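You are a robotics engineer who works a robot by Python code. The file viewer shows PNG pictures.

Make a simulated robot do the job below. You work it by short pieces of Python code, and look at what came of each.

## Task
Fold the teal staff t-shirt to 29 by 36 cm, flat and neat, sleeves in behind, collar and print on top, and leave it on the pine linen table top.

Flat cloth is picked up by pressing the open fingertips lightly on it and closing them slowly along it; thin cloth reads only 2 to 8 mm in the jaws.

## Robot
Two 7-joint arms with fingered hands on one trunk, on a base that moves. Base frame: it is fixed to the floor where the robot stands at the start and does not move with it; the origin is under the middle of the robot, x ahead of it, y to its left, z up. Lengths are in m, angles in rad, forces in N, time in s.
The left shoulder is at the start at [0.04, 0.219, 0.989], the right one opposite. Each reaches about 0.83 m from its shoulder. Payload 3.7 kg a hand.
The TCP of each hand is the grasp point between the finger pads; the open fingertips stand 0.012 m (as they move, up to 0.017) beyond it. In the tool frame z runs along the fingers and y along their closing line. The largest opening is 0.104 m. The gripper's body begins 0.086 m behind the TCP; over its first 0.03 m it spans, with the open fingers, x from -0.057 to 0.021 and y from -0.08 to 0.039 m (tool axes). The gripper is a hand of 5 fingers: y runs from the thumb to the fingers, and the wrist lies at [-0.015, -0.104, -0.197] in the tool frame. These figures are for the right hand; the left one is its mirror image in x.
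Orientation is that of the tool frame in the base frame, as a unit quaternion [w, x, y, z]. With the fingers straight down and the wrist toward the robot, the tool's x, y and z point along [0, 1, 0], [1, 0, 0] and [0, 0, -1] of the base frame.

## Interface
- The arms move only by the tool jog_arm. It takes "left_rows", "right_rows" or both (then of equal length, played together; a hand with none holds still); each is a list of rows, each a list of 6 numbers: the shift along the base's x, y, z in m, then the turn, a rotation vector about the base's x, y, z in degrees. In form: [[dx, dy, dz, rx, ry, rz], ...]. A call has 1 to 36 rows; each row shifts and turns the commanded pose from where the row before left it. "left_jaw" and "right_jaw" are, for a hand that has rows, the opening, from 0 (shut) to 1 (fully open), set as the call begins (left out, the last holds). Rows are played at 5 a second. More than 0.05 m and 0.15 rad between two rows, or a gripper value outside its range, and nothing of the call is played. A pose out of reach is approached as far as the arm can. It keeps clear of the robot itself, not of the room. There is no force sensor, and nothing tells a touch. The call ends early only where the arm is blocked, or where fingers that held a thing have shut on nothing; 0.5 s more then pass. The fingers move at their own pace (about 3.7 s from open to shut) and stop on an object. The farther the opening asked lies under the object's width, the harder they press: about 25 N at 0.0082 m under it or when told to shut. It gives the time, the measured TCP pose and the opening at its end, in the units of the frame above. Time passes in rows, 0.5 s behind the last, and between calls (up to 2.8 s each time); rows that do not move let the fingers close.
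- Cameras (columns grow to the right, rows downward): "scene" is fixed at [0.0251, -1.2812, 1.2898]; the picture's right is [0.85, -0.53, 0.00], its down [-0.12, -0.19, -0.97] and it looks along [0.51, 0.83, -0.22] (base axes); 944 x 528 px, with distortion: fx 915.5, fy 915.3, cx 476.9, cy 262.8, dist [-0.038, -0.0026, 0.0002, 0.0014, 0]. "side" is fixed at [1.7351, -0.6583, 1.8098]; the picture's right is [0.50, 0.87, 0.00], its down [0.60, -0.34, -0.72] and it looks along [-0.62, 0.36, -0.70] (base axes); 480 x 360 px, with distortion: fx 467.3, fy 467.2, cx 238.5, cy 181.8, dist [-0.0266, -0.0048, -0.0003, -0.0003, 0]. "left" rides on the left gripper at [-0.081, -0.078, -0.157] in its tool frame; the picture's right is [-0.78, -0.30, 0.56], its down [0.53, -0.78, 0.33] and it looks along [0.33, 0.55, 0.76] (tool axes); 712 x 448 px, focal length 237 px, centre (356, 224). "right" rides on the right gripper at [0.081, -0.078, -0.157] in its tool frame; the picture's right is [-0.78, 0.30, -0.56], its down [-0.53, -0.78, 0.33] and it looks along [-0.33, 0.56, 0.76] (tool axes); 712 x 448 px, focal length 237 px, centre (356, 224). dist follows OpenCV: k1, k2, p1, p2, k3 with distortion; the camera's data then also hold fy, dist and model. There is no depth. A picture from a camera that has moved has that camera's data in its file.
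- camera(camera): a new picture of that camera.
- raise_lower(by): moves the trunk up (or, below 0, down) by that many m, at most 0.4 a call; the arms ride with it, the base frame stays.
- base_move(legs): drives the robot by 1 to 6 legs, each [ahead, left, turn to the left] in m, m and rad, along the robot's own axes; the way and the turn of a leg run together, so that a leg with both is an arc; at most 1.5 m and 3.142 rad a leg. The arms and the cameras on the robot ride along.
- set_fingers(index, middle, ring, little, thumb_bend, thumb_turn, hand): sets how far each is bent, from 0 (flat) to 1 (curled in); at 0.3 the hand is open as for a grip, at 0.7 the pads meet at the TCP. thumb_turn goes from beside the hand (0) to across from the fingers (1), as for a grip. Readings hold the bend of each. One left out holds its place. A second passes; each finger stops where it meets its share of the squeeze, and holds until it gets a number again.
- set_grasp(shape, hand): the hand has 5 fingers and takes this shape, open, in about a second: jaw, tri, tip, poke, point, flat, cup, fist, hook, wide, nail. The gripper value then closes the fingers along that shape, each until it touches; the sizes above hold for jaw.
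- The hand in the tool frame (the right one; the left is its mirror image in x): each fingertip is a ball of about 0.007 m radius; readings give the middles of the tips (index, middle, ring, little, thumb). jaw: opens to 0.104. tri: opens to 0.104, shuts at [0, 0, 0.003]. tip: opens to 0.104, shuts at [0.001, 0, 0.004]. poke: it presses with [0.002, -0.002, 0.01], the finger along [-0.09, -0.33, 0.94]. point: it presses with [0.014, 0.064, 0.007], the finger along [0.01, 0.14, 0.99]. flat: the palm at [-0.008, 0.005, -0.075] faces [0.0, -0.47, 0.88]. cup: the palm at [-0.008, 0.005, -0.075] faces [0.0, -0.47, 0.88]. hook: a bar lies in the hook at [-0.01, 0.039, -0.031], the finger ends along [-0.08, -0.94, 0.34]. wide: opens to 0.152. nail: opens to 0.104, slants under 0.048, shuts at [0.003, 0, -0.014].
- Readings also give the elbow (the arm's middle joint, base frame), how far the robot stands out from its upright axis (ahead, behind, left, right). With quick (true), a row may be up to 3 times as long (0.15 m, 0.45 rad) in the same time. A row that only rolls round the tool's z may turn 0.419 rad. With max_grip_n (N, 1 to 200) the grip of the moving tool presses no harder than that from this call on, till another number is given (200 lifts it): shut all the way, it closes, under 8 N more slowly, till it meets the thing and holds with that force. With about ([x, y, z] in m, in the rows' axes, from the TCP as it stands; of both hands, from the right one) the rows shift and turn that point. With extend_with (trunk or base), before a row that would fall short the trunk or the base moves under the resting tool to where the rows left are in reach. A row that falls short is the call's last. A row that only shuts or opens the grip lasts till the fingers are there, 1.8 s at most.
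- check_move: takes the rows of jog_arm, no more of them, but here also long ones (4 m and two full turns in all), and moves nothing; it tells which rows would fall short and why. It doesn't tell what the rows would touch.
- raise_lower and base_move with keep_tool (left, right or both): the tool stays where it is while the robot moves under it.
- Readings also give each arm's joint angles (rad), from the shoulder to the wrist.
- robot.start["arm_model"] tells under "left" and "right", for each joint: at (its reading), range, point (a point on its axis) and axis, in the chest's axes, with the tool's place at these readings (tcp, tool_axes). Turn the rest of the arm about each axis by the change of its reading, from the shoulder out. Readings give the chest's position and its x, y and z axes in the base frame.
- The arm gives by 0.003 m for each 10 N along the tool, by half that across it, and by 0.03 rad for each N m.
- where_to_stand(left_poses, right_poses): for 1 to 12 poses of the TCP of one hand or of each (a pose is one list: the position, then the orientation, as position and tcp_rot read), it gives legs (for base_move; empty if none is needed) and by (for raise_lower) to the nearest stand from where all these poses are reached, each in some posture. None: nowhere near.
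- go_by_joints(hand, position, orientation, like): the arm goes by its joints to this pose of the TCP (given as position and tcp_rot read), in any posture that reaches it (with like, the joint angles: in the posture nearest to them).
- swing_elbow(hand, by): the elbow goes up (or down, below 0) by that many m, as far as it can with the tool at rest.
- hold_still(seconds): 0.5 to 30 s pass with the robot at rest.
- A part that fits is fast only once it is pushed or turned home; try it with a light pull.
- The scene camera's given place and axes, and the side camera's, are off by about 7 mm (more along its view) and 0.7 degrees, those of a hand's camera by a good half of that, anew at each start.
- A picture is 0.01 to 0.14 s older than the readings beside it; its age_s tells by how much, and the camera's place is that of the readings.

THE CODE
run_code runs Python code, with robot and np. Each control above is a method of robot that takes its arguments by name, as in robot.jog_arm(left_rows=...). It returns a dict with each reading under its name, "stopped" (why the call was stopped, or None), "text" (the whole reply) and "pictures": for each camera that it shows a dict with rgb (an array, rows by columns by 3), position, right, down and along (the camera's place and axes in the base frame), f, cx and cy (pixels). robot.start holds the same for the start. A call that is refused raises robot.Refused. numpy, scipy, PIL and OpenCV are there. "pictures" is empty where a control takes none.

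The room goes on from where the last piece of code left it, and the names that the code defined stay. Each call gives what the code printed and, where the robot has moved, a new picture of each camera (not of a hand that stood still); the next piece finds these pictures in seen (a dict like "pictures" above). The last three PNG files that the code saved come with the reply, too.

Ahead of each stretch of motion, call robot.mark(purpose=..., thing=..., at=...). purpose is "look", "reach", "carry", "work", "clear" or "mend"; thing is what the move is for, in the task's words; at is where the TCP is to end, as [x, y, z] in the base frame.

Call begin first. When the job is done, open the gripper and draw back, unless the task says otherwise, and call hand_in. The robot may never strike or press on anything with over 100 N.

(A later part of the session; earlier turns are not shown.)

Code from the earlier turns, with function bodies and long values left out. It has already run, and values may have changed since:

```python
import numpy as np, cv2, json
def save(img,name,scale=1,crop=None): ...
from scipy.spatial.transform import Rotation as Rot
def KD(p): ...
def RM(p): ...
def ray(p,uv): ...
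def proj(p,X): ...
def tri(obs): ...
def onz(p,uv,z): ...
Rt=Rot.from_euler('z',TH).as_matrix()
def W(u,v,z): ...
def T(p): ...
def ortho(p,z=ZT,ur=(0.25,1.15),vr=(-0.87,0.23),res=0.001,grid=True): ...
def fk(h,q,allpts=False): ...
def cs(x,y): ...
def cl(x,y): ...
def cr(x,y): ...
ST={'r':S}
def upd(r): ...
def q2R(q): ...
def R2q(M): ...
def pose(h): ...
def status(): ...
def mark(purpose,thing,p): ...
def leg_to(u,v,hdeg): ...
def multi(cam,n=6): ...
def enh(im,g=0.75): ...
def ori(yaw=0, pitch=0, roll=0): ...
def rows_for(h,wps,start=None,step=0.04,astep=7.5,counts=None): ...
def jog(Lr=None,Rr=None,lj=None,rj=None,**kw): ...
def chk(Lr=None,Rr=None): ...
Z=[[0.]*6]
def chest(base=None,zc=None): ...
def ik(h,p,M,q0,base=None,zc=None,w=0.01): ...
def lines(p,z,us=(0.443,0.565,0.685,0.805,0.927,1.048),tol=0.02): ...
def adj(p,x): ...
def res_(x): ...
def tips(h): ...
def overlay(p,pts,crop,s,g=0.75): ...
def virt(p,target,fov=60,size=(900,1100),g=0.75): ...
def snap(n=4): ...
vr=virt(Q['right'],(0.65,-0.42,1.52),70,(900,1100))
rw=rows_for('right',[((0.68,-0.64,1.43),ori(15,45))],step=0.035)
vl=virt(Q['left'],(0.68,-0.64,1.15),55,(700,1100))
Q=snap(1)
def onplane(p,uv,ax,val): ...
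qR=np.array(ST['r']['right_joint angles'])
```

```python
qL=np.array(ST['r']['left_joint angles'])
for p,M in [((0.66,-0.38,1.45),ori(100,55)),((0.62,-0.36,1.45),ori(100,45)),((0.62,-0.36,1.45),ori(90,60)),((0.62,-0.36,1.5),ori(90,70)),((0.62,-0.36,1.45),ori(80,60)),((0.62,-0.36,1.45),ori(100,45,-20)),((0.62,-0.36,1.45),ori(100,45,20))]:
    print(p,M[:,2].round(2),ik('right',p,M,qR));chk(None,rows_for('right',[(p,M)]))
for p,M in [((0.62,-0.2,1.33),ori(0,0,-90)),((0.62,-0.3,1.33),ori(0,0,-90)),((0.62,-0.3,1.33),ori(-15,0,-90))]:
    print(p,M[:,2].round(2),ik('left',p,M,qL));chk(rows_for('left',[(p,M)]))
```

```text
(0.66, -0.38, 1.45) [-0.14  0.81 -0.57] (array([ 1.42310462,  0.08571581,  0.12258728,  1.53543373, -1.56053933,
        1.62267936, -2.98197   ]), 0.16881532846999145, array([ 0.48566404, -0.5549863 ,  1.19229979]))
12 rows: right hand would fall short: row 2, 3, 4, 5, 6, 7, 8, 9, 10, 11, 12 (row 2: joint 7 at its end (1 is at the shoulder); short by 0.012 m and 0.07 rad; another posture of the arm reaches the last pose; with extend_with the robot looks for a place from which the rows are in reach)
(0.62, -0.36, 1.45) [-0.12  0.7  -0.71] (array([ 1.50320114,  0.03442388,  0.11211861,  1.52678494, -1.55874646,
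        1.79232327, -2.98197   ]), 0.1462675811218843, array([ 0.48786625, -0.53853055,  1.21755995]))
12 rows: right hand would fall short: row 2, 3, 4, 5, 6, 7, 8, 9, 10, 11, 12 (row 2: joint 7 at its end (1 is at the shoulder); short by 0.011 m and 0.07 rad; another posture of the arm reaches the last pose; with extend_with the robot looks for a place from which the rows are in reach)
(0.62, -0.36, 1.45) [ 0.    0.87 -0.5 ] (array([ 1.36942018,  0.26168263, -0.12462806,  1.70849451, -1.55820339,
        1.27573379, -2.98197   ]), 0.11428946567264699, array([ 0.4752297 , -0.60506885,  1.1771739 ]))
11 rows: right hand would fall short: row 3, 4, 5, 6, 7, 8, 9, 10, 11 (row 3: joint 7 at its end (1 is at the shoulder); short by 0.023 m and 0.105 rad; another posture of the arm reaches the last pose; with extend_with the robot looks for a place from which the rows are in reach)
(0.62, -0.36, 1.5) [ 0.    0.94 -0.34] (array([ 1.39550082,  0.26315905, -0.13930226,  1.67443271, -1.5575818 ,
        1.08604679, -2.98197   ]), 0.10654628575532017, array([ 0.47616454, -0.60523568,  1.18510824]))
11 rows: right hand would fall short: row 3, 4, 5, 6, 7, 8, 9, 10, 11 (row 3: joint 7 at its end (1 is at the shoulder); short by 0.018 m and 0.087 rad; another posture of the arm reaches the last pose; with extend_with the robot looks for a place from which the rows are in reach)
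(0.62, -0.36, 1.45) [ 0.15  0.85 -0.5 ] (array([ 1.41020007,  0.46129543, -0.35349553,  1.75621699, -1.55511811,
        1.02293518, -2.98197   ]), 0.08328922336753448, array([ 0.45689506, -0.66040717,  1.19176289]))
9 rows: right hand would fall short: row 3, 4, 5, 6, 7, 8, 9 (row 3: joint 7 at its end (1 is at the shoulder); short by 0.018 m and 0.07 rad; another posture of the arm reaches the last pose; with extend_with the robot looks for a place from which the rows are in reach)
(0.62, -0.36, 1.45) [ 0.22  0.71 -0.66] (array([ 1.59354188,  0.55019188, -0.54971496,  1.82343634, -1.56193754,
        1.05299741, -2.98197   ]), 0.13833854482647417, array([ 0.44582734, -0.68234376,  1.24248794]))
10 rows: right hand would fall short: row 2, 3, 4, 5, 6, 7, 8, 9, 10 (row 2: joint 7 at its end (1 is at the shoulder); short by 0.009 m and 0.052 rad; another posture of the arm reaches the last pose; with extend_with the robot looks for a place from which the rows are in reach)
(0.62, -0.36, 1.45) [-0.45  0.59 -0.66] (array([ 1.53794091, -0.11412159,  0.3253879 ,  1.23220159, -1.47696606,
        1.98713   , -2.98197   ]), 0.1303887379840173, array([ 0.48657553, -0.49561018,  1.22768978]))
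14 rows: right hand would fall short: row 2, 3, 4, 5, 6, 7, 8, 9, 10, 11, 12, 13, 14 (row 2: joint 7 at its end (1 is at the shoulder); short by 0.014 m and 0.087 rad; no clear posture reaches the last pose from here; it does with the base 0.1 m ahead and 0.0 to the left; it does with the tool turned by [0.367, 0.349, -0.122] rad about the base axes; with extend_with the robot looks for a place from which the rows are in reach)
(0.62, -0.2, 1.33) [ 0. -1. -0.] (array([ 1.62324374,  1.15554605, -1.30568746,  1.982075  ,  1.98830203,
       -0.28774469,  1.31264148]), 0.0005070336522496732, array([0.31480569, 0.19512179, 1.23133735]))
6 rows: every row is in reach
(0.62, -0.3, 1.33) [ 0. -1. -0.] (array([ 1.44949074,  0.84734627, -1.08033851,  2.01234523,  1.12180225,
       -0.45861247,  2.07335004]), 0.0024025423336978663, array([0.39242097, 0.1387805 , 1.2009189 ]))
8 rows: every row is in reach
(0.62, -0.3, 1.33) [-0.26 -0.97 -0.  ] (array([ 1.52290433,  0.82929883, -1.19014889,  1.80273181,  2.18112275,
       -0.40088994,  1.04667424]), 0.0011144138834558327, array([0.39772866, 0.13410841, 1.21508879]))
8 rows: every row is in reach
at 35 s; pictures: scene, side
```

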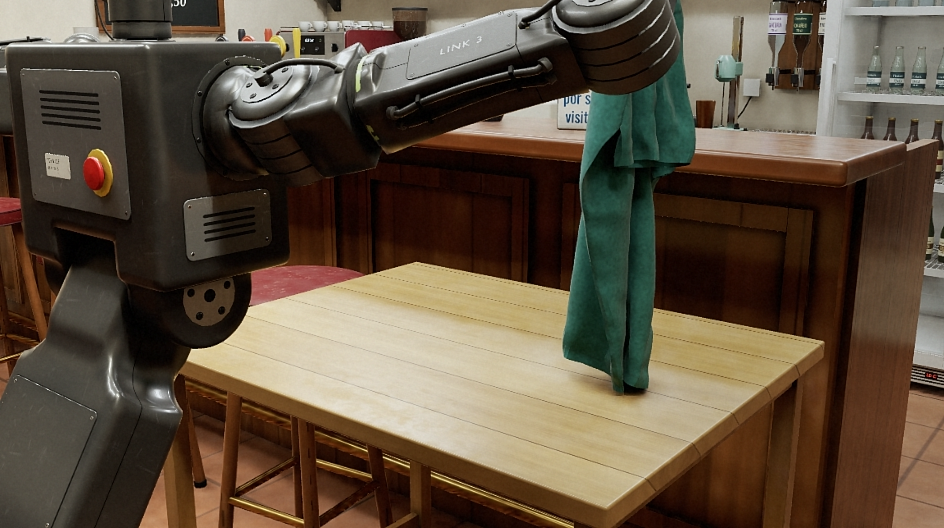

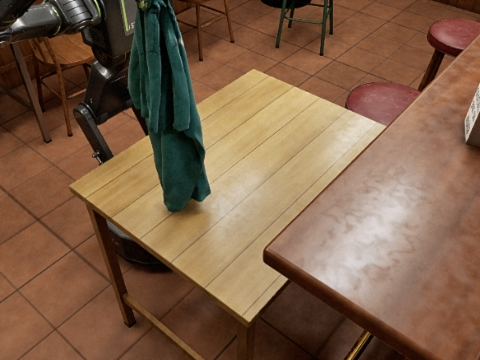

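```python
def sup(M,a):  # supinate the right hand about its flange axis
    ax=M@np.array([0,0.603,0.798]);return Rot.from_rotvec(ax*np.radians(a)).as_matrix()@M
print(sup(ori(0,53),20)[:,0])
for p in [(0.56,-0.33,1.46),(0.6,-0.30,1.5)]:
  for yaw in (50,65,80):
    for pit,sp in ((55,0),(55,20),(55,35),(75,0),(75,20)):
        M=sup(ori(yaw,pit),sp);q,e,el=ik('right',p,M,qR)
        t=robot.check_move(right_rows=rows_for('right',[(p,M)]))['text']
        print(p,yaw,pit,sp,'x',M[:,0].round(2),q.round(2),round(e,3),el.round(2),'OK' if 'fall short' not in t else t[22:70])
for p,M in [((0.68,-0.14,1.33),ori(-30,0,-90)),((0.62,-0.28,1.33),ori(-30,0,-90)),((0.62,-0.28,1.33),ori(-45,0,-90))]:
    print(p,M[:,2].round(2),ik('left',p,M,qL));chk(rows_for('left',[(p,M)]))
```

```text
[-4.54480760e-04  9.39667967e-01  3.42087569e-01]
(0.56, -0.33, 1.46) 50 55 0 x [-0.77  0.64 -0.  ] [ 2.21  0.87 -1.36  1.96 -1.72  0.57 -2.39] 0.001 [ 0.34 -0.76  1.35] OK
(0.56, -0.33, 1.46) 50 55 20 x [-0.73  0.59  0.34] [ 2.17  0.89 -1.35  1.95 -1.71  0.56 -2.09] 0.001 [ 0.35 -0.76  1.34] OK
(0.56, -0.33, 1.46) 50 55 35 x [-0.64  0.51  0.57] [ 2.13  0.9  -1.34  1.96 -1.71  0.55 -1.85] 0.001 [ 0.35 -0.76  1.34] OK
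(0.56, -0.33, 1.46) 50 75 0 x [-0.77  0.64 -0.  ] [ 1.6   0.8  -0.84  2.15 -2.45  0.6  -2.08] 0.002 [ 0.4  -0.74  1.24] OK
(0.56, -0.33, 1.46) 50 75 20 x [-0.8   0.51  0.32] [ 1.5   0.76 -0.74  2.13 -2.39  0.61 -1.87] 0.002 [ 0.41 -0.73  1.22] OK
(0.56, -0.33, 1.46) 65 55 0 x [-0.91  0.42 -0.  ] [ 1.86  0.8  -0.99  1.81 -1.29  0.66 -2.98] 0.002 [ 0.39 -0.74  1.3 ] OK
(0.56, -0.33, 1.46) 65 55 20 x [-0.86  0.39  0.34] [ 1.98  0.85 -1.2   1.79 -1.09  0.54 -2.79] 0.0 [ 0.37 -0.75  1.31] OK
(0.56, -0.33, 1.46) 65 55 35 x [-0.75  0.33  0.57] [ 1.98  0.87 -1.23  1.79 -1.04  0.51 -2.59] 0.0 [ 0.37 -0.75  1.31] OK
(0.56, -0.33, 1.46) 65 75 0 x [-0.91  0.42  0.  ] [ 1.99  0.96 -1.41  1.98 -1.46 -0.04 -2.8 ] 0.002 [ 0.35 -0.77  1.3 ] OK
(0.56, -0.33, 1.46) 65 75 20 x [-0.91  0.28  0.32] [ 1.85  0.94 -1.27  1.97 -1.37  0.02 -2.61] 0.001 [ 0.36 -0.77  1.28] OK
(0.56, -0.33, 1.46) 80 55 0 x [-0.98  0.17  0.  ] [ 1.48  0.37 -0.3   1.76 -1.54  1.19 -2.98] 0.045 [ 0.47 -0.63  1.21] short: row 4, 5, 6, 7, 8, 9 (row 4: joint 7 at i
(0.56, -0.33, 1.46) 80 55 20 x [-0.93  0.15  0.34] [ 1.54  0.5  -0.51  1.58 -1.21  1.05 -2.98] 0.003 [ 0.45 -0.67  1.23] OK
(0.56, -0.33, 1.46) 80 55 35 x [-0.81  0.12  0.57] [ 1.76  0.72 -0.96  1.57 -0.76  0.79 -2.98] 0.001 [ 0.41 -0.72  1.28] OK
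(0.56, -0.33, 1.46) 80 75 0 x [-0.98  0.17 -0.  ] [ 1.31  0.53 -0.44  1.94 -1.54  0.62 -2.98] 0.042 [ 0.44 -0.68  1.16] short: row 6, 7, 8, 9, 10 (row 6: joint 7 at its
(0.56, -0.33, 1.46) 80 75 20 x [-0.95  0.04  0.32] [ 1.23  0.34 -0.25  1.78 -1.4   0.86 -2.98] 0.007 [ 0.46 -0.63  1.14] OK
(0.6, -0.3, 1.5) 50 55 0 x [-0.77  0.64 -0.  ] [ 2.23  0.69 -1.38  1.7  -1.62  0.57 -2.53] 0.0 [ 0.37 -0.71  1.38] OK
(0.6, -0.3, 1.5) 50 55 20 x [-0.73  0.59  0.34] [ 2.21  0.71 -1.38  1.7  -1.6   0.55 -2.22] 0.001 [ 0.37 -0.72  1.37] OK
(0.6, -0.3, 1.5) 50 55 35 x [-0.64  0.51  0.57] [ 2.18  0.72 -1.38  1.71 -1.61  0.54 -1.98] 0.001 [ 0.37 -0.72  1.37] OK
(0.6, -0.3, 1.5) 50 75 0 x [-0.77  0.64 -0.  ] [ 1.73  0.65 -0.92  1.91 -2.4   0.56 -2.17] 0.002 [ 0.43 -0.7   1.27] OK
(0.6, -0.3, 1.5) 50 75 20 x [-0.8   0.51  0.32] [ 1.64  0.62 -0.84  1.9  -2.35  0.57 -1.94] 0.002 [ 0.44 -0.7   1.25] OK
(0.6, -0.3, 1.5) 65 55 0 x [-0.91  0.42 -0.  ] [ 1.81  0.54 -0.81  1.58 -1.47  0.83 -2.98] 0.01 [ 0.44 -0.68  1.3 ] short: row 9 (row 9: joint 7 at its end (1 is at
(0.6, -0.3, 1.5) 65 55 20 x [-0.86  0.39  0.34] [ 2.    0.65 -1.15  1.52 -1.09  0.63 -2.86] 0.001 [ 0.41 -0.7   1.34] OK
(0.6, -0.3, 1.5) 65 55 35 x [-0.75  0.33  0.57] [ 1.99  0.66 -1.19  1.52 -1.05  0.6  -2.64] 0.0 [ 0.41 -0.71  1.33] OK
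(0.6, -0.3, 1.5) 65 75 0 x [-0.91  0.42  0.  ] [ 1.87  0.74 -1.18  1.76 -1.43  0.14 -2.93] 0.001 [ 0.4  -0.73  1.3 ] OK
(0.6, -0.3, 1.5) 65 75 20 x [-0.91  0.28  0.32] [ 1.8   0.72 -1.13  1.73 -1.3   0.17 -2.76] 0.001 [ 0.41 -0.72  1.29] OK
(0.6, -0.3, 1.5) 80 55 0 x [-0.98  0.17  0.  ] [ 1.63  0.35 -0.47  1.59 -1.55  1.06 -2.98] 0.063 [ 0.47 -0.63  1.25] short: row 4, 5, 6, 7, 8, 9 (row 4: joint 7 at i
(0.6, -0.3, 1.5) 80 55 20 x [-0.93  0.15  0.34] [ 1.61  0.24 -0.34  1.34 -1.45  1.22 -2.98] 0.014 [ 0.48 -0.59  1.25] short: row 9 (row 9: joint 7 at its end (1 is at
(0.6, -0.3, 1.5) 80 55 35 x [-0.81  0.12  0.57] [ 1.8   0.49 -0.87  1.27 -0.89  0.92 -2.98] 0.001 [ 0.45 -0.66  1.3 ] OK
(0.6, -0.3, 1.5) 80 75 0 x [-0.98  0.17 -0.  ] [ 1.49  0.48 -0.6   1.75 -1.55  0.54 -2.98] 0.051 [ 0.46 -0.66  1.21] short: row 6, 7, 8, 9, 10 (row 6: joint 7 at its
(0.6, -0.3, 1.5) 80 75 20 x [-0.95  0.04  0.32] [ 1.37  0.21 -0.27  1.58 -1.49  0.89 -2.98] 0.019 [ 0.48 -0.59  1.18] short: row 10, 11 (row 10: joint 7 at its end (1
(0.68, -0.14, 1.33) [-0.5  -0.87 -0.  ] (array([ 1.46563188,  0.74010779, -0.960163  ,  1.02995897,  2.6429517 ,
       -1.28259383,  0.43157335]), 0.0027319214301637505, array([0.41485508, 0.11453736, 1.20427383]))
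8 rows: every row is in reach
(0.62, -0.28, 1.33) [-0.5  -0.87 -0.  ] (array([ 1.41325844,  0.71713796, -1.00734799,  1.53374225,  2.51047997,
       -0.81007389,  0.64837552]), 0.0016277189393717367, array([0.41851036, 0.10845429, 1.18992003]))
8 rows: every row is in reach
(0.62, -0.28, 1.33) [-0.71 -0.71 -0.  ] (array([ 1.44506149,  0.54634079, -0.98539269,  1.22474544,  2.63915859,
       -1.17357958,  0.48518651]), 0.0022516316031175195, array([0.44863975, 0.0633189 , 1.19456406]))
10 rows: every row is in reach
at 35 s; pictures: scene, side
```

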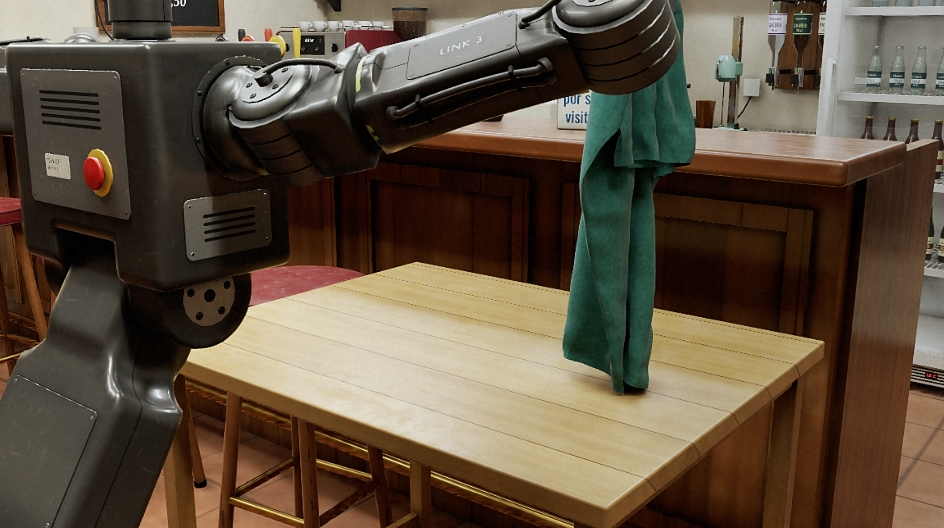

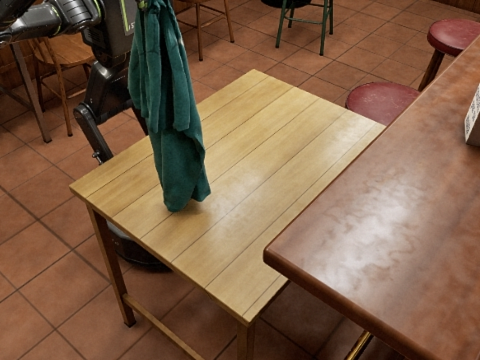

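```python
MR=sup(ori(75,55),14)
rw=rows_for('right',[((0.55,-0.34,1.455),MR)],counts=[11])
lw=rows_for('left',[((0.655,-0.13,1.30),ori(-25,0,-90))],counts=[11])
if chk(lw,rw):
    mark('reach','shoulder of the t-shirt',(0.58,-0.28,1.33))
    r=jog(lw+Z*3,rw+Z*3,lj=0.6);status()
    Q=snap(1)
    vl=virt(Q['left'],(0.57,-0.3,1.3),60,(1100,1200))
    save(vl['rgb'],'a.png')
    save(np.hstack([cv2.resize(enh(Q['scene']['rgb'])[0:250,320:500],None,fx=4,fy=4,interpolation=cv2.INTER_CUBIC),cv2.resize(enh(Q['side']['rgb'])[0:125,165:265],None,fx=8,fy=8,interpolation=cv2.INTER_CUBIC)]),'b.png')
```

```text
11 rows: every row is in reach
left [ 0.656 -0.13   1.299] z [-0.42 -0.91  0.  ] y [ 0.91 -0.42 -0.  ] w 0.0625 q [1.454, 0.955, -1.145, 1.307, 2.815, -1.075, 0.34] elb [0.37 0.16 1.2 ]
right [ 0.549 -0.341  1.454] z [ 0.07  0.83 -0.55] y [0.34 0.5  0.8 ] w 0.0094 q [1.6, 0.677, -0.654, 1.723, -1.155, 0.878, -3.002] elb [ 0.42 -0.72  1.24]
t 38.5 base [ 0.1328 -0.3094] 0.1 chest [ 0.1339 -0.3067  1.2179] [-0.456, 0.016]
at 40 s; pictures: scene, right, left, side, a.png, b.png
```

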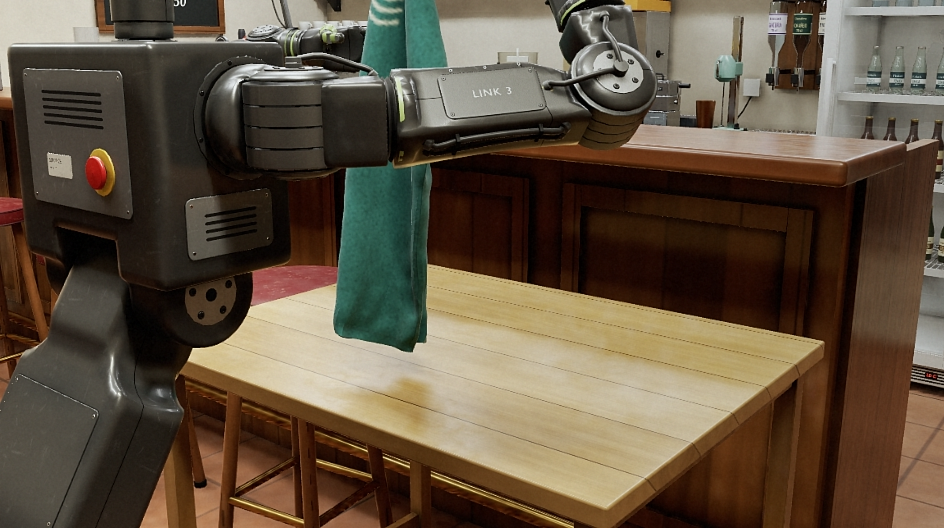

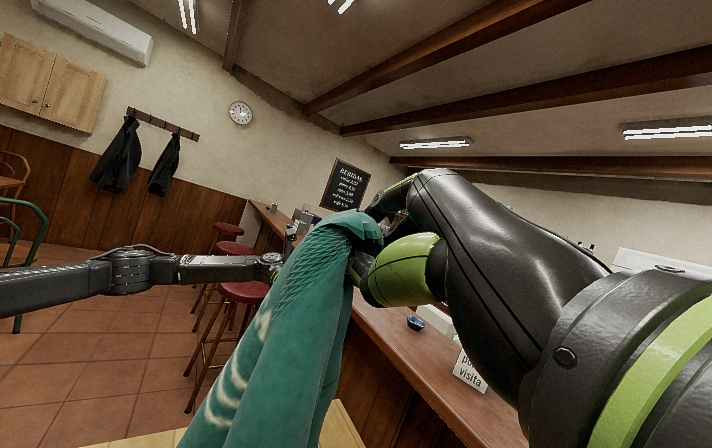

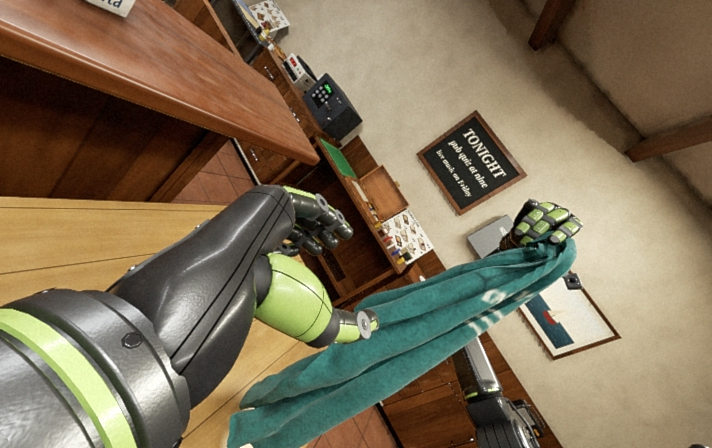

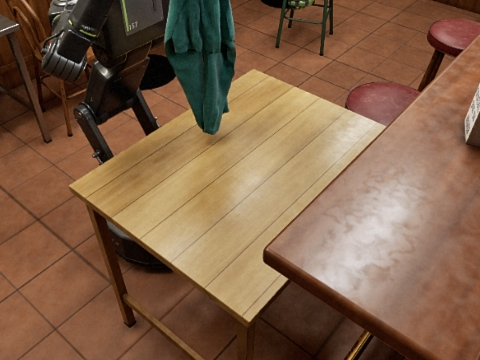

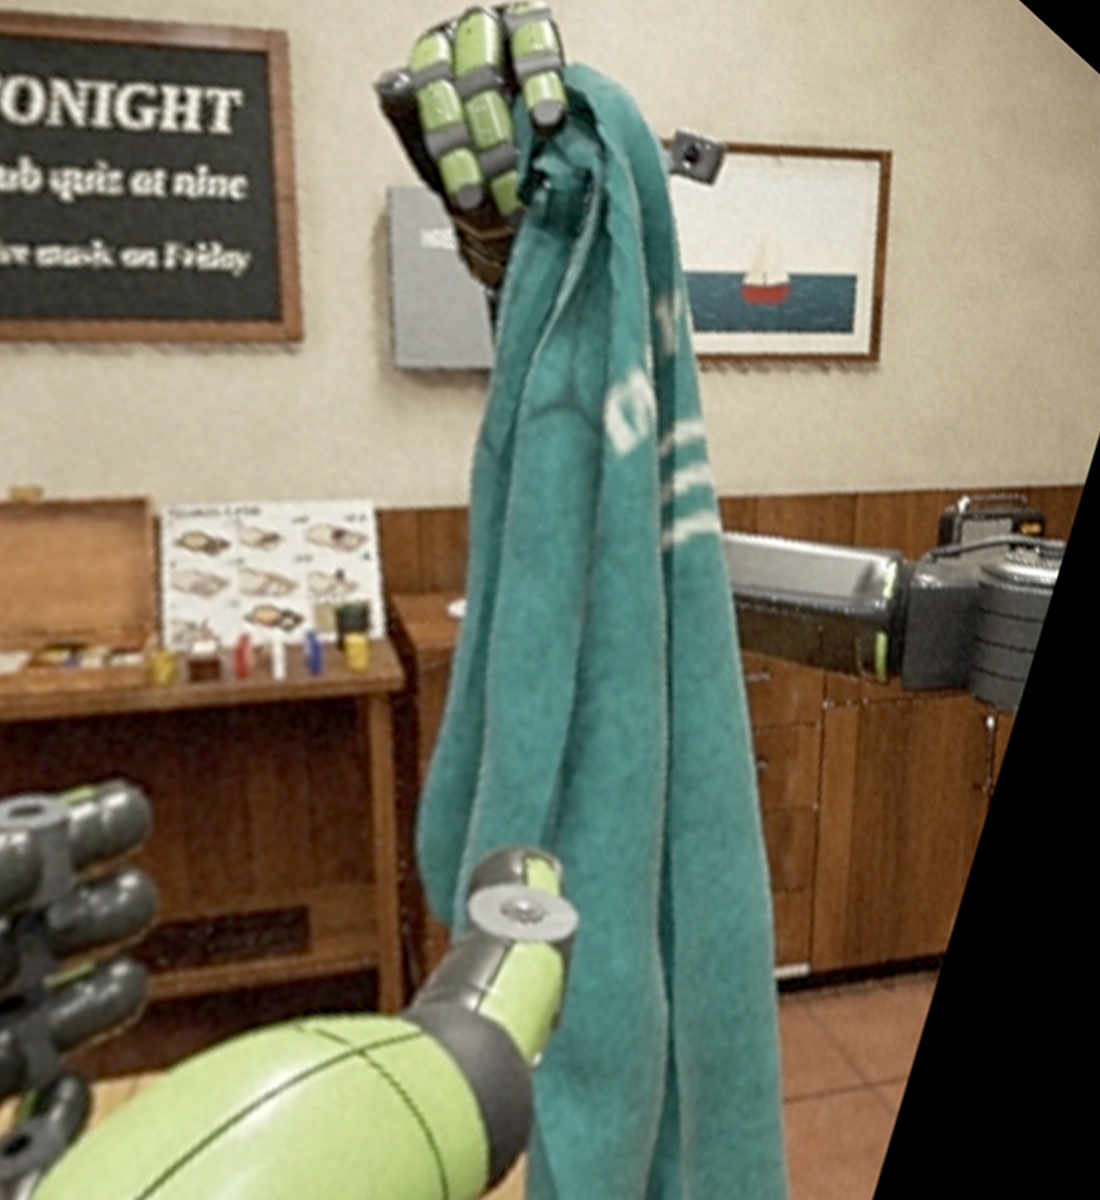

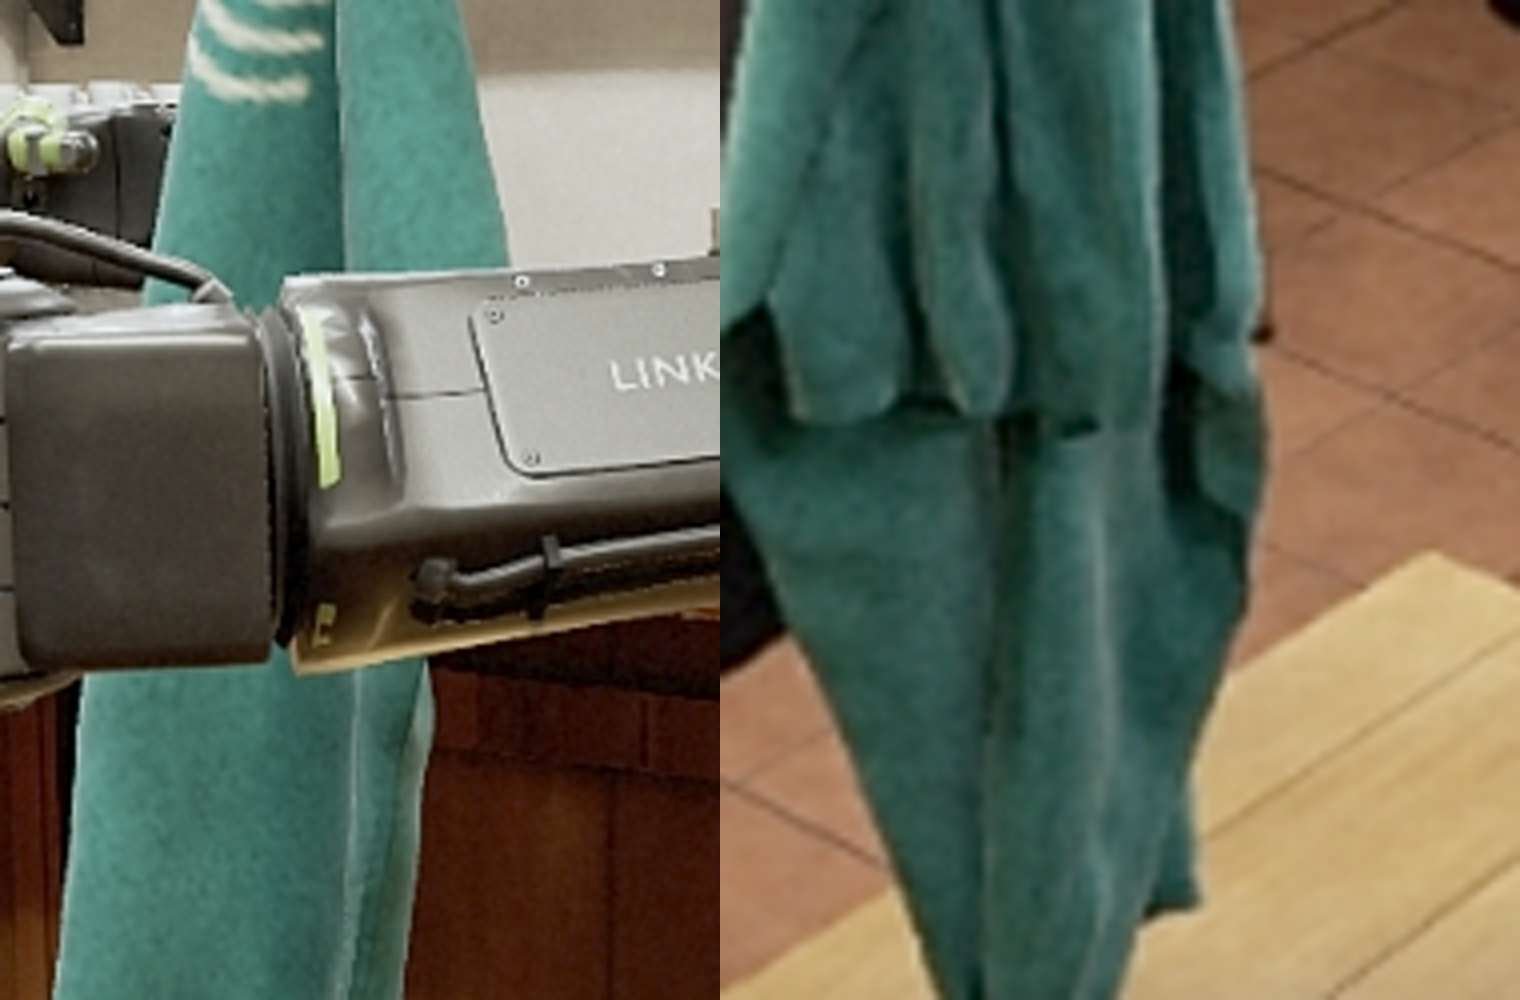

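```python
vl0=vl
for v in (-0.28,-0.30,-0.32): print([onplane(vl0,uv,1,v) for uv in [(560,403),(517,420),(600,415)]])
g=onplane(vl0,(560,403),1,-0.30)
ML=ori(-22,0,-90)
pre=np.array([g[0],g[1],g[2]-0.012])-0.085*ML[:,2];print(pre)
r=jog(rows_for('left',[(pre,ML)],step=0.03),None,lj=0.5);status()
Q=snap(1)
vl=virt(Q['left'],g,60,(1100,1200));vr=virt(Q['right'],g,70,(800,1200))
save(np.hstack([vl['rgb'],vr['rgb']]),'a.png')
```

```text
[array([ 0.571, -0.28 ,  1.369]), array([ 0.585, -0.28 ,  1.364]), array([ 0.558, -0.28 ,  1.365])]
[array([ 0.567, -0.3  ,  1.368]), array([ 0.581, -0.3  ,  1.362]), array([ 0.552, -0.3  ,  1.364])]
[array([ 0.562, -0.32 ,  1.367]), array([ 0.577, -0.32 ,  1.361]), array([ 0.547, -0.32 ,  1.363])]
[ 0.59884156 -0.22118937  1.356     ]
left [ 0.599 -0.221  1.356] z [-0.38 -0.93  0.  ] y [ 0.93 -0.38  0.  ] w 0.0511 q [1.424, 0.939, -0.956, 1.712, 2.485, -0.742, 0.785] elb [0.37 0.16 1.2 ]
right [ 0.55  -0.341  1.454] z [ 0.07  0.83 -0.55] y [0.34 0.5  0.8 ] w 0.0094 q [1.599, 0.677, -0.654, 1.721, -1.155, 0.878, -3.005] elb [ 0.42 -0.72  1.24]
t 43.8 base [ 0.1328 -0.3094] 0.1 chest [ 0.1338 -0.3068  1.2188] [-0.456, 0.016]
at 44 s; pictures: scene, left, side, a.png
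```

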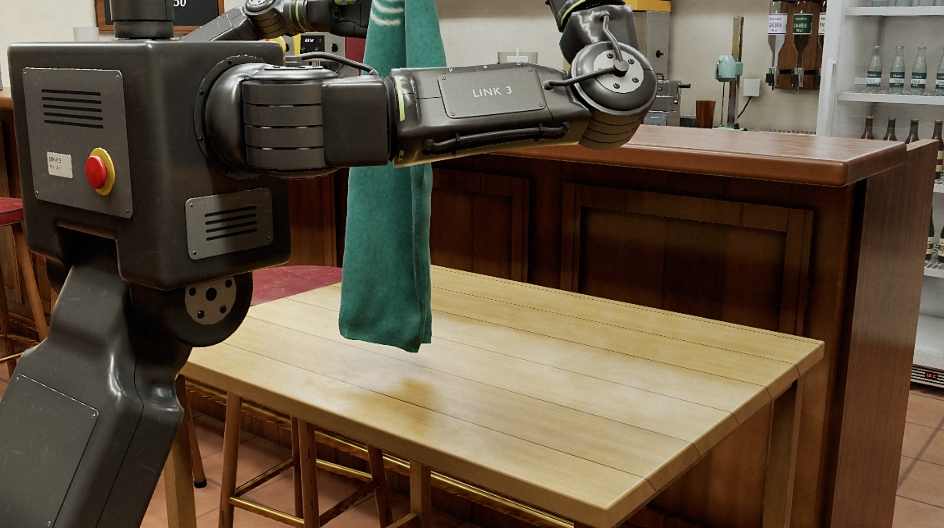

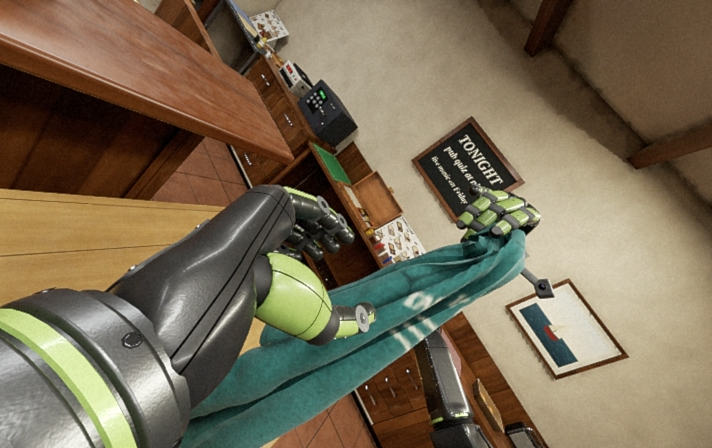

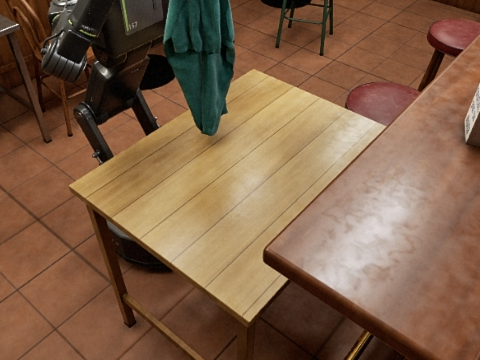

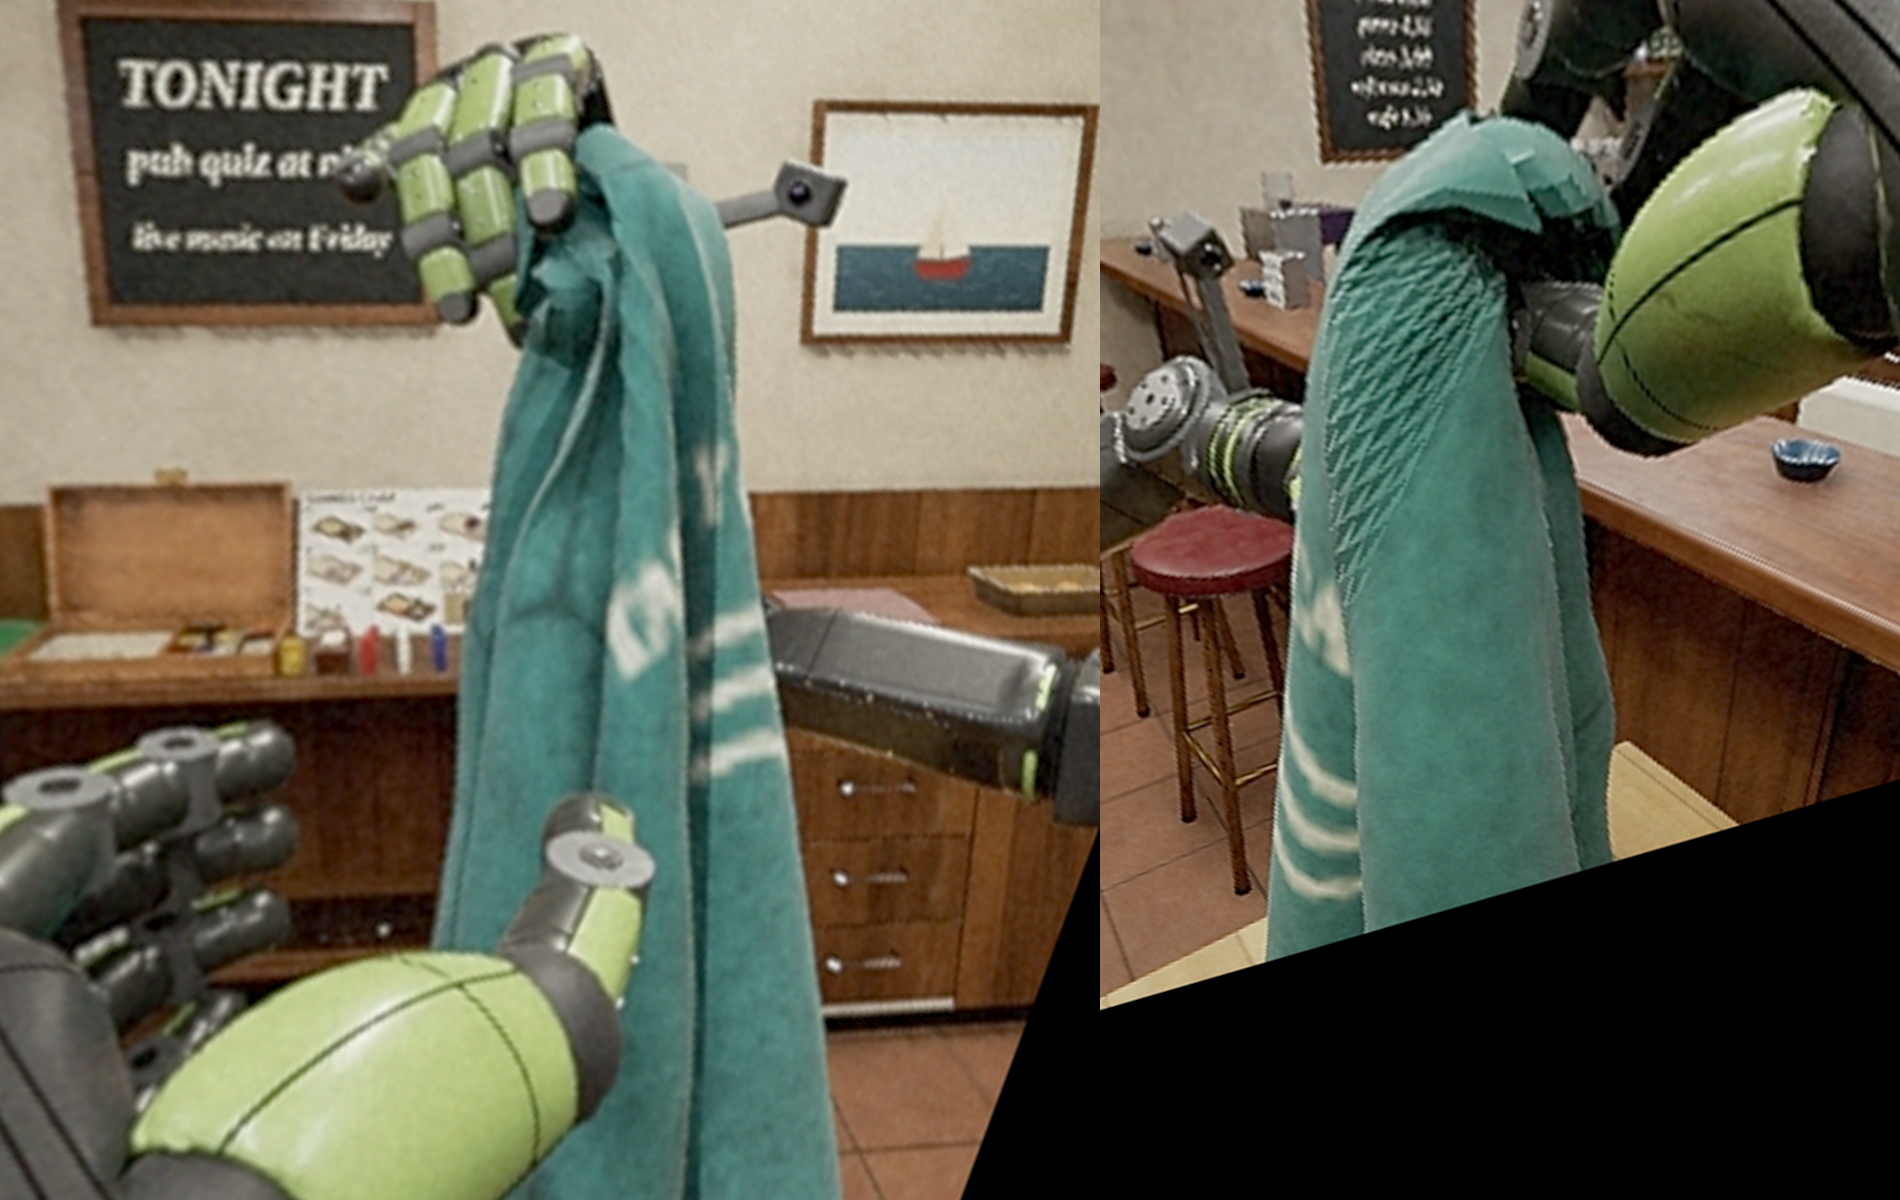

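```python
for nm,a,b in [('apex',(562,403),(560,604)),('left end',(517,420),(503,622)),('B bottom',(622,455),(628,680)),('B top',(638,368),(655,563)),('other sh',(483,450),(472,620)),('index',(547,117),(548,208)),('wave',(668,545),(697,775))]:
    X,e=tri([(vl0,a),(vl,b)]);print(nm,T(X),e)
print([T(x) for x in tips('right')]);print([T(x) for x in tips('left')])
vl1=vl
z=virt(multi('left',4),g,28,(1000,1200),1.0);im=z['rgb'].astype(float);gr=im[...,1];gr=np.clip((gr-60)*2.2,0,255).astype(np.uint8);save(np.dstack([gr]*3),'a.png')
```

```text
apex [ 0.5652 -0.2998  1.3675] [0.0008, 0.0008]
left end [ 0.5796 -0.3046  1.3617] [0.0009, 0.0009]
B bottom [ 0.549  -0.285   1.3514] [0.0001, 0.0001]
B top [ 0.542  -0.291   1.3794] [0.0001, 0.0001]
other sh [ 0.5862 -0.3441  1.3497] [0.001, 0.001]
index [ 0.565  -0.3275  1.4638] [0.0008, 0.0008]
wave [ 0.5269 -0.3007  1.3179] [0.0003, 0.0003]
[array([ 0.5547, -0.3233,  1.4745]), array([ 0.5588, -0.3451,  1.4475]), array([ 0.5778, -0.3446,  1.4528]), array([ 0.6025, -0.3401,  1.4823]), array([ 0.5445, -0.3398,  1.4642])]
[array([ 0.6279, -0.2374,  1.3626]), array([ 0.6283, -0.2375,  1.3456]), array([ 0.6306, -0.2348,  1.3294]), array([ 0.6357, -0.2234,  1.3141]), array([ 0.5667, -0.2119,  1.3559])]
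at 44 s; pictures: a.png
```

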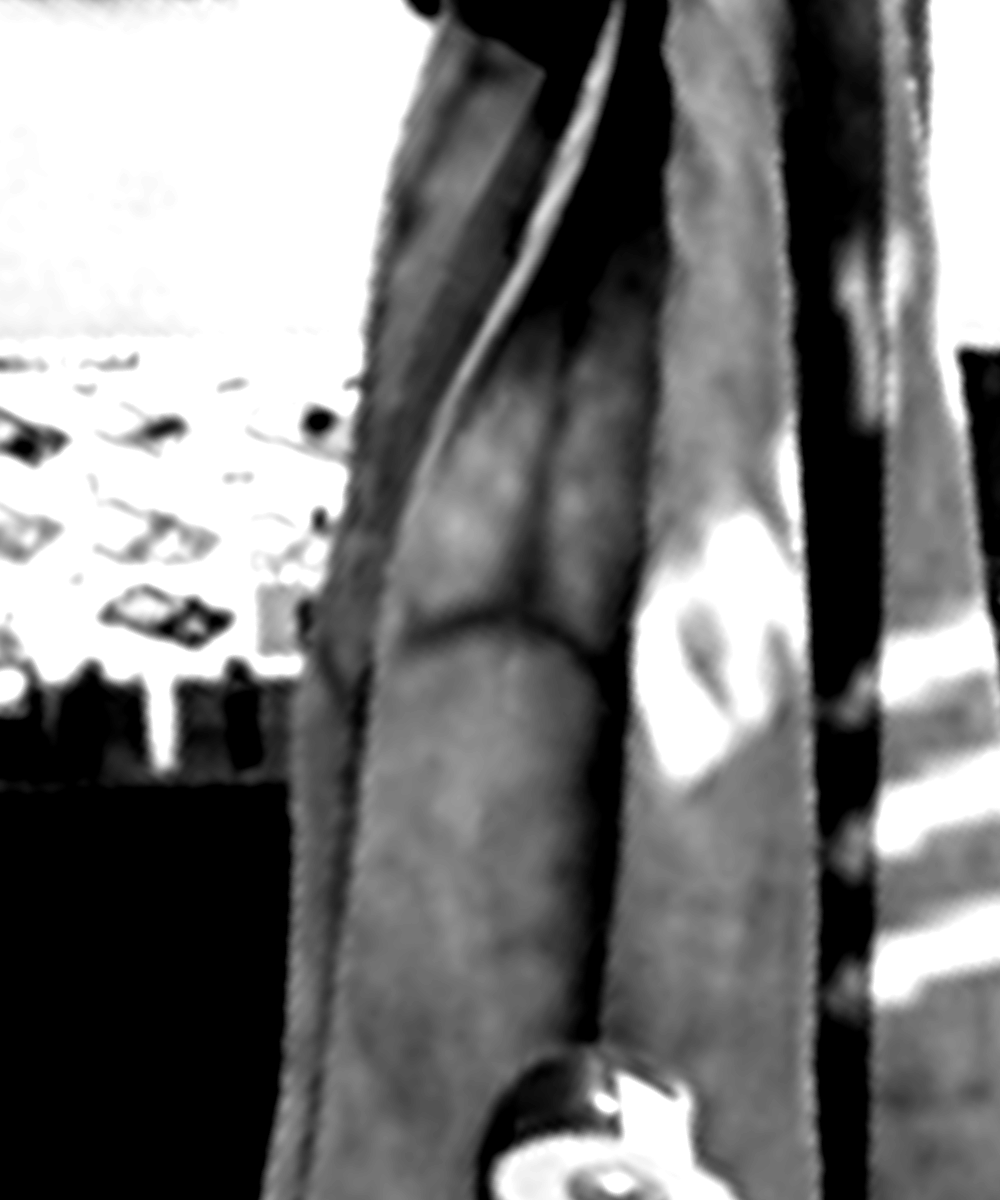

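```python
ML=ori(-8,0,-90)
lw=rows_for('left',[((0.586,-0.279,1.36),ML),((0.573,-0.297,1.36),None),((0.569,-0.318,1.36),None)],counts=[3,2,2])
if chk(lw):
    mark('reach','shoulder of the t-shirt',(0.569,-0.318,1.36))
    r=jog(lw,None,lj=0.36);status()
    Q=snap(1)
    vl=virt(Q['left'],g,50,(1100,1200));save(vl['rgb'],'a.png')
```

```text
7 rows: every row is in reach
left [ 0.569 -0.318  1.36 ] z [-0.14 -0.99 -0.01] y [ 0.99 -0.14 -0.  ] w 0.0369 q [1.97, 0.918, -1.587, 2.075, 1.258, -0.185, 2.229] elb [0.36 0.15 1.3 ]
right [ 0.549 -0.341  1.455] z [ 0.07  0.83 -0.55] y [0.34 0.5  0.8 ] w 0.0094 q [1.604, 0.674, -0.654, 1.717, -1.154, 0.88, -3.004] elb [ 0.43 -0.71  1.24]
t 46.3 base [ 0.1328 -0.3094] 0.1 chest [ 0.1334 -0.3073  1.2173] [-0.456, 0.016]
at 48 s; pictures: scene, left, side, a.png
```

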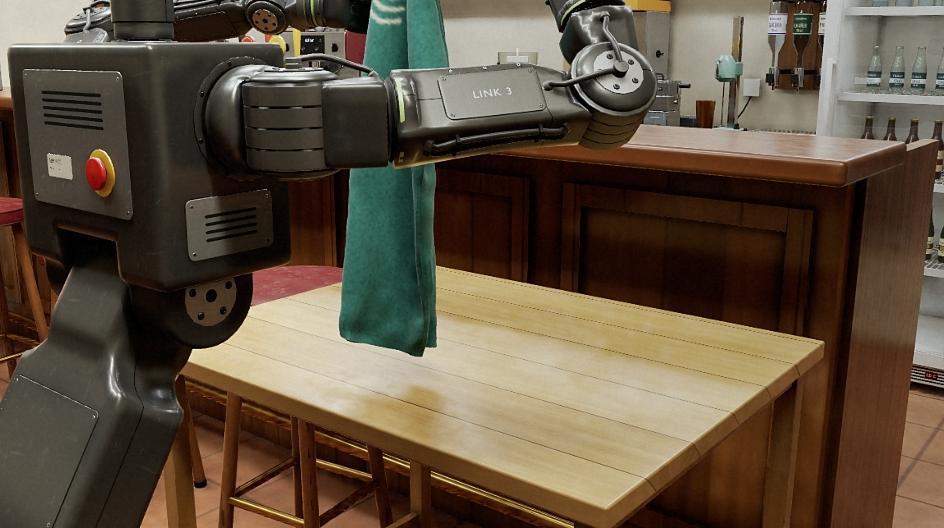

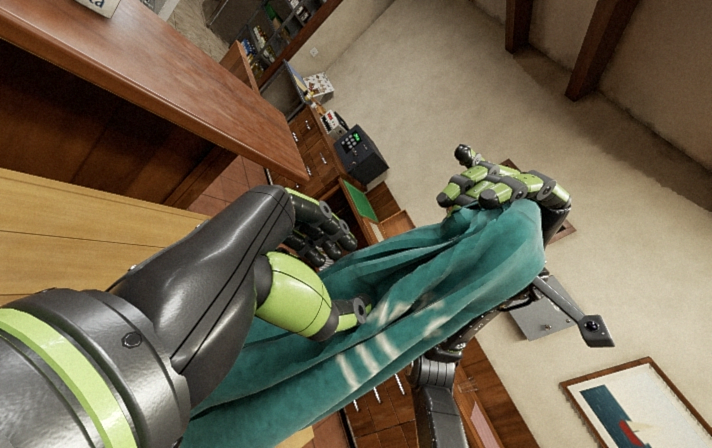

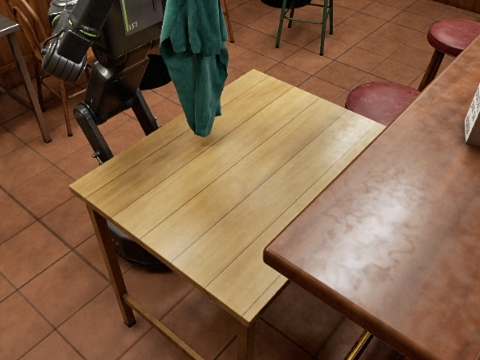

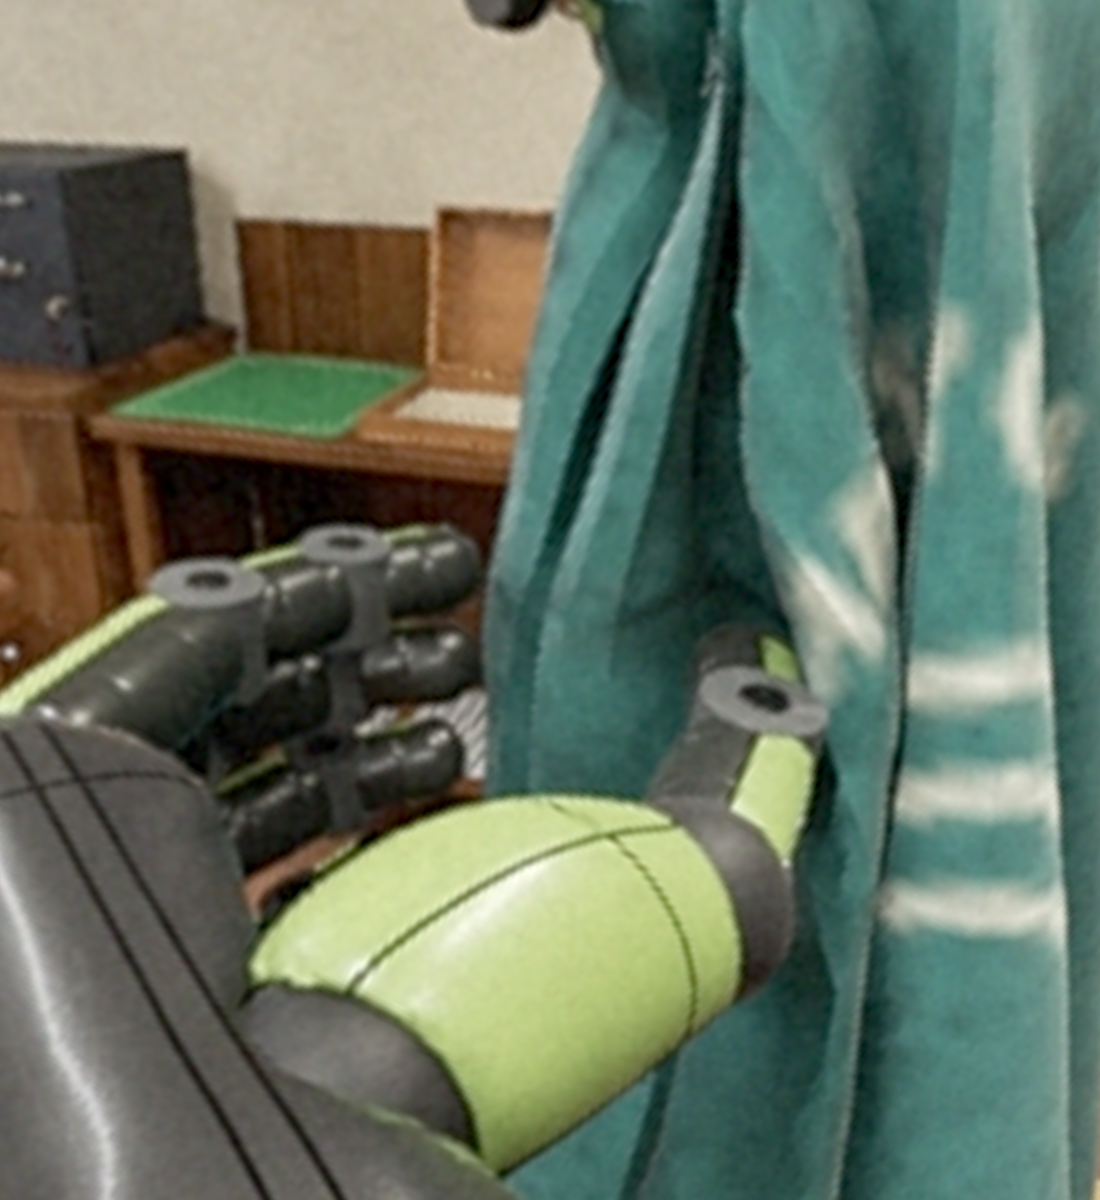

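```python
print([T(x) for x in tips('left')])
z=virt(multi('left',4),g,28,(1200,1200),1.0);im=z['rgb'].astype(float);gr=np.clip((im[...,1]-35)*2.6,0,255).astype(np.uint8);save(np.dstack([gr]*3),'a.png')
for v in (-0.30,-0.315,-0.33,-0.345): print([onplane(vl,uv,1,v) for uv in [(545,650),(615,630),(690,595),(490,610)]])
print(proj(vl,tips('left')))
```

```text
[array([ 0.5938, -0.3263,  1.366 ]), array([ 0.5939, -0.3259,  1.3489]), array([ 0.5945, -0.3221,  1.3334]), array([ 0.5983, -0.3096,  1.318 ]), array([ 0.5417, -0.3172,  1.3605])]
[array([ 0.568, -0.3  ,  1.36 ]), array([ 0.558, -0.3  ,  1.365]), array([ 0.548, -0.3  ,  1.372]), array([ 0.576, -0.3  ,  1.365])]
[array([ 0.573, -0.315,  1.352]), array([ 0.562, -0.315,  1.357]), array([ 0.551, -0.315,  1.365]), array([ 0.582, -0.315,  1.357])]
[array([ 0.579, -0.33 ,  1.344]), array([ 0.567, -0.33 ,  1.349]), array([ 0.555, -0.33 ,  1.358]), array([ 0.588, -0.33 ,  1.349])]
[array([ 0.584, -0.345,  1.335]), array([ 0.571, -0.345,  1.342]), array([ 0.558, -0.345,  1.35 ]), array([ 0.595, -0.345,  1.342])]
[[447.44591248 521.59376091]
 [449.75821926 618.58700925]
 [440.15300943 710.17178156]
 [391.84942466 822.72757202]
 [756.65488605 624.54839539]]
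at 49 s; pictures: a.png
```

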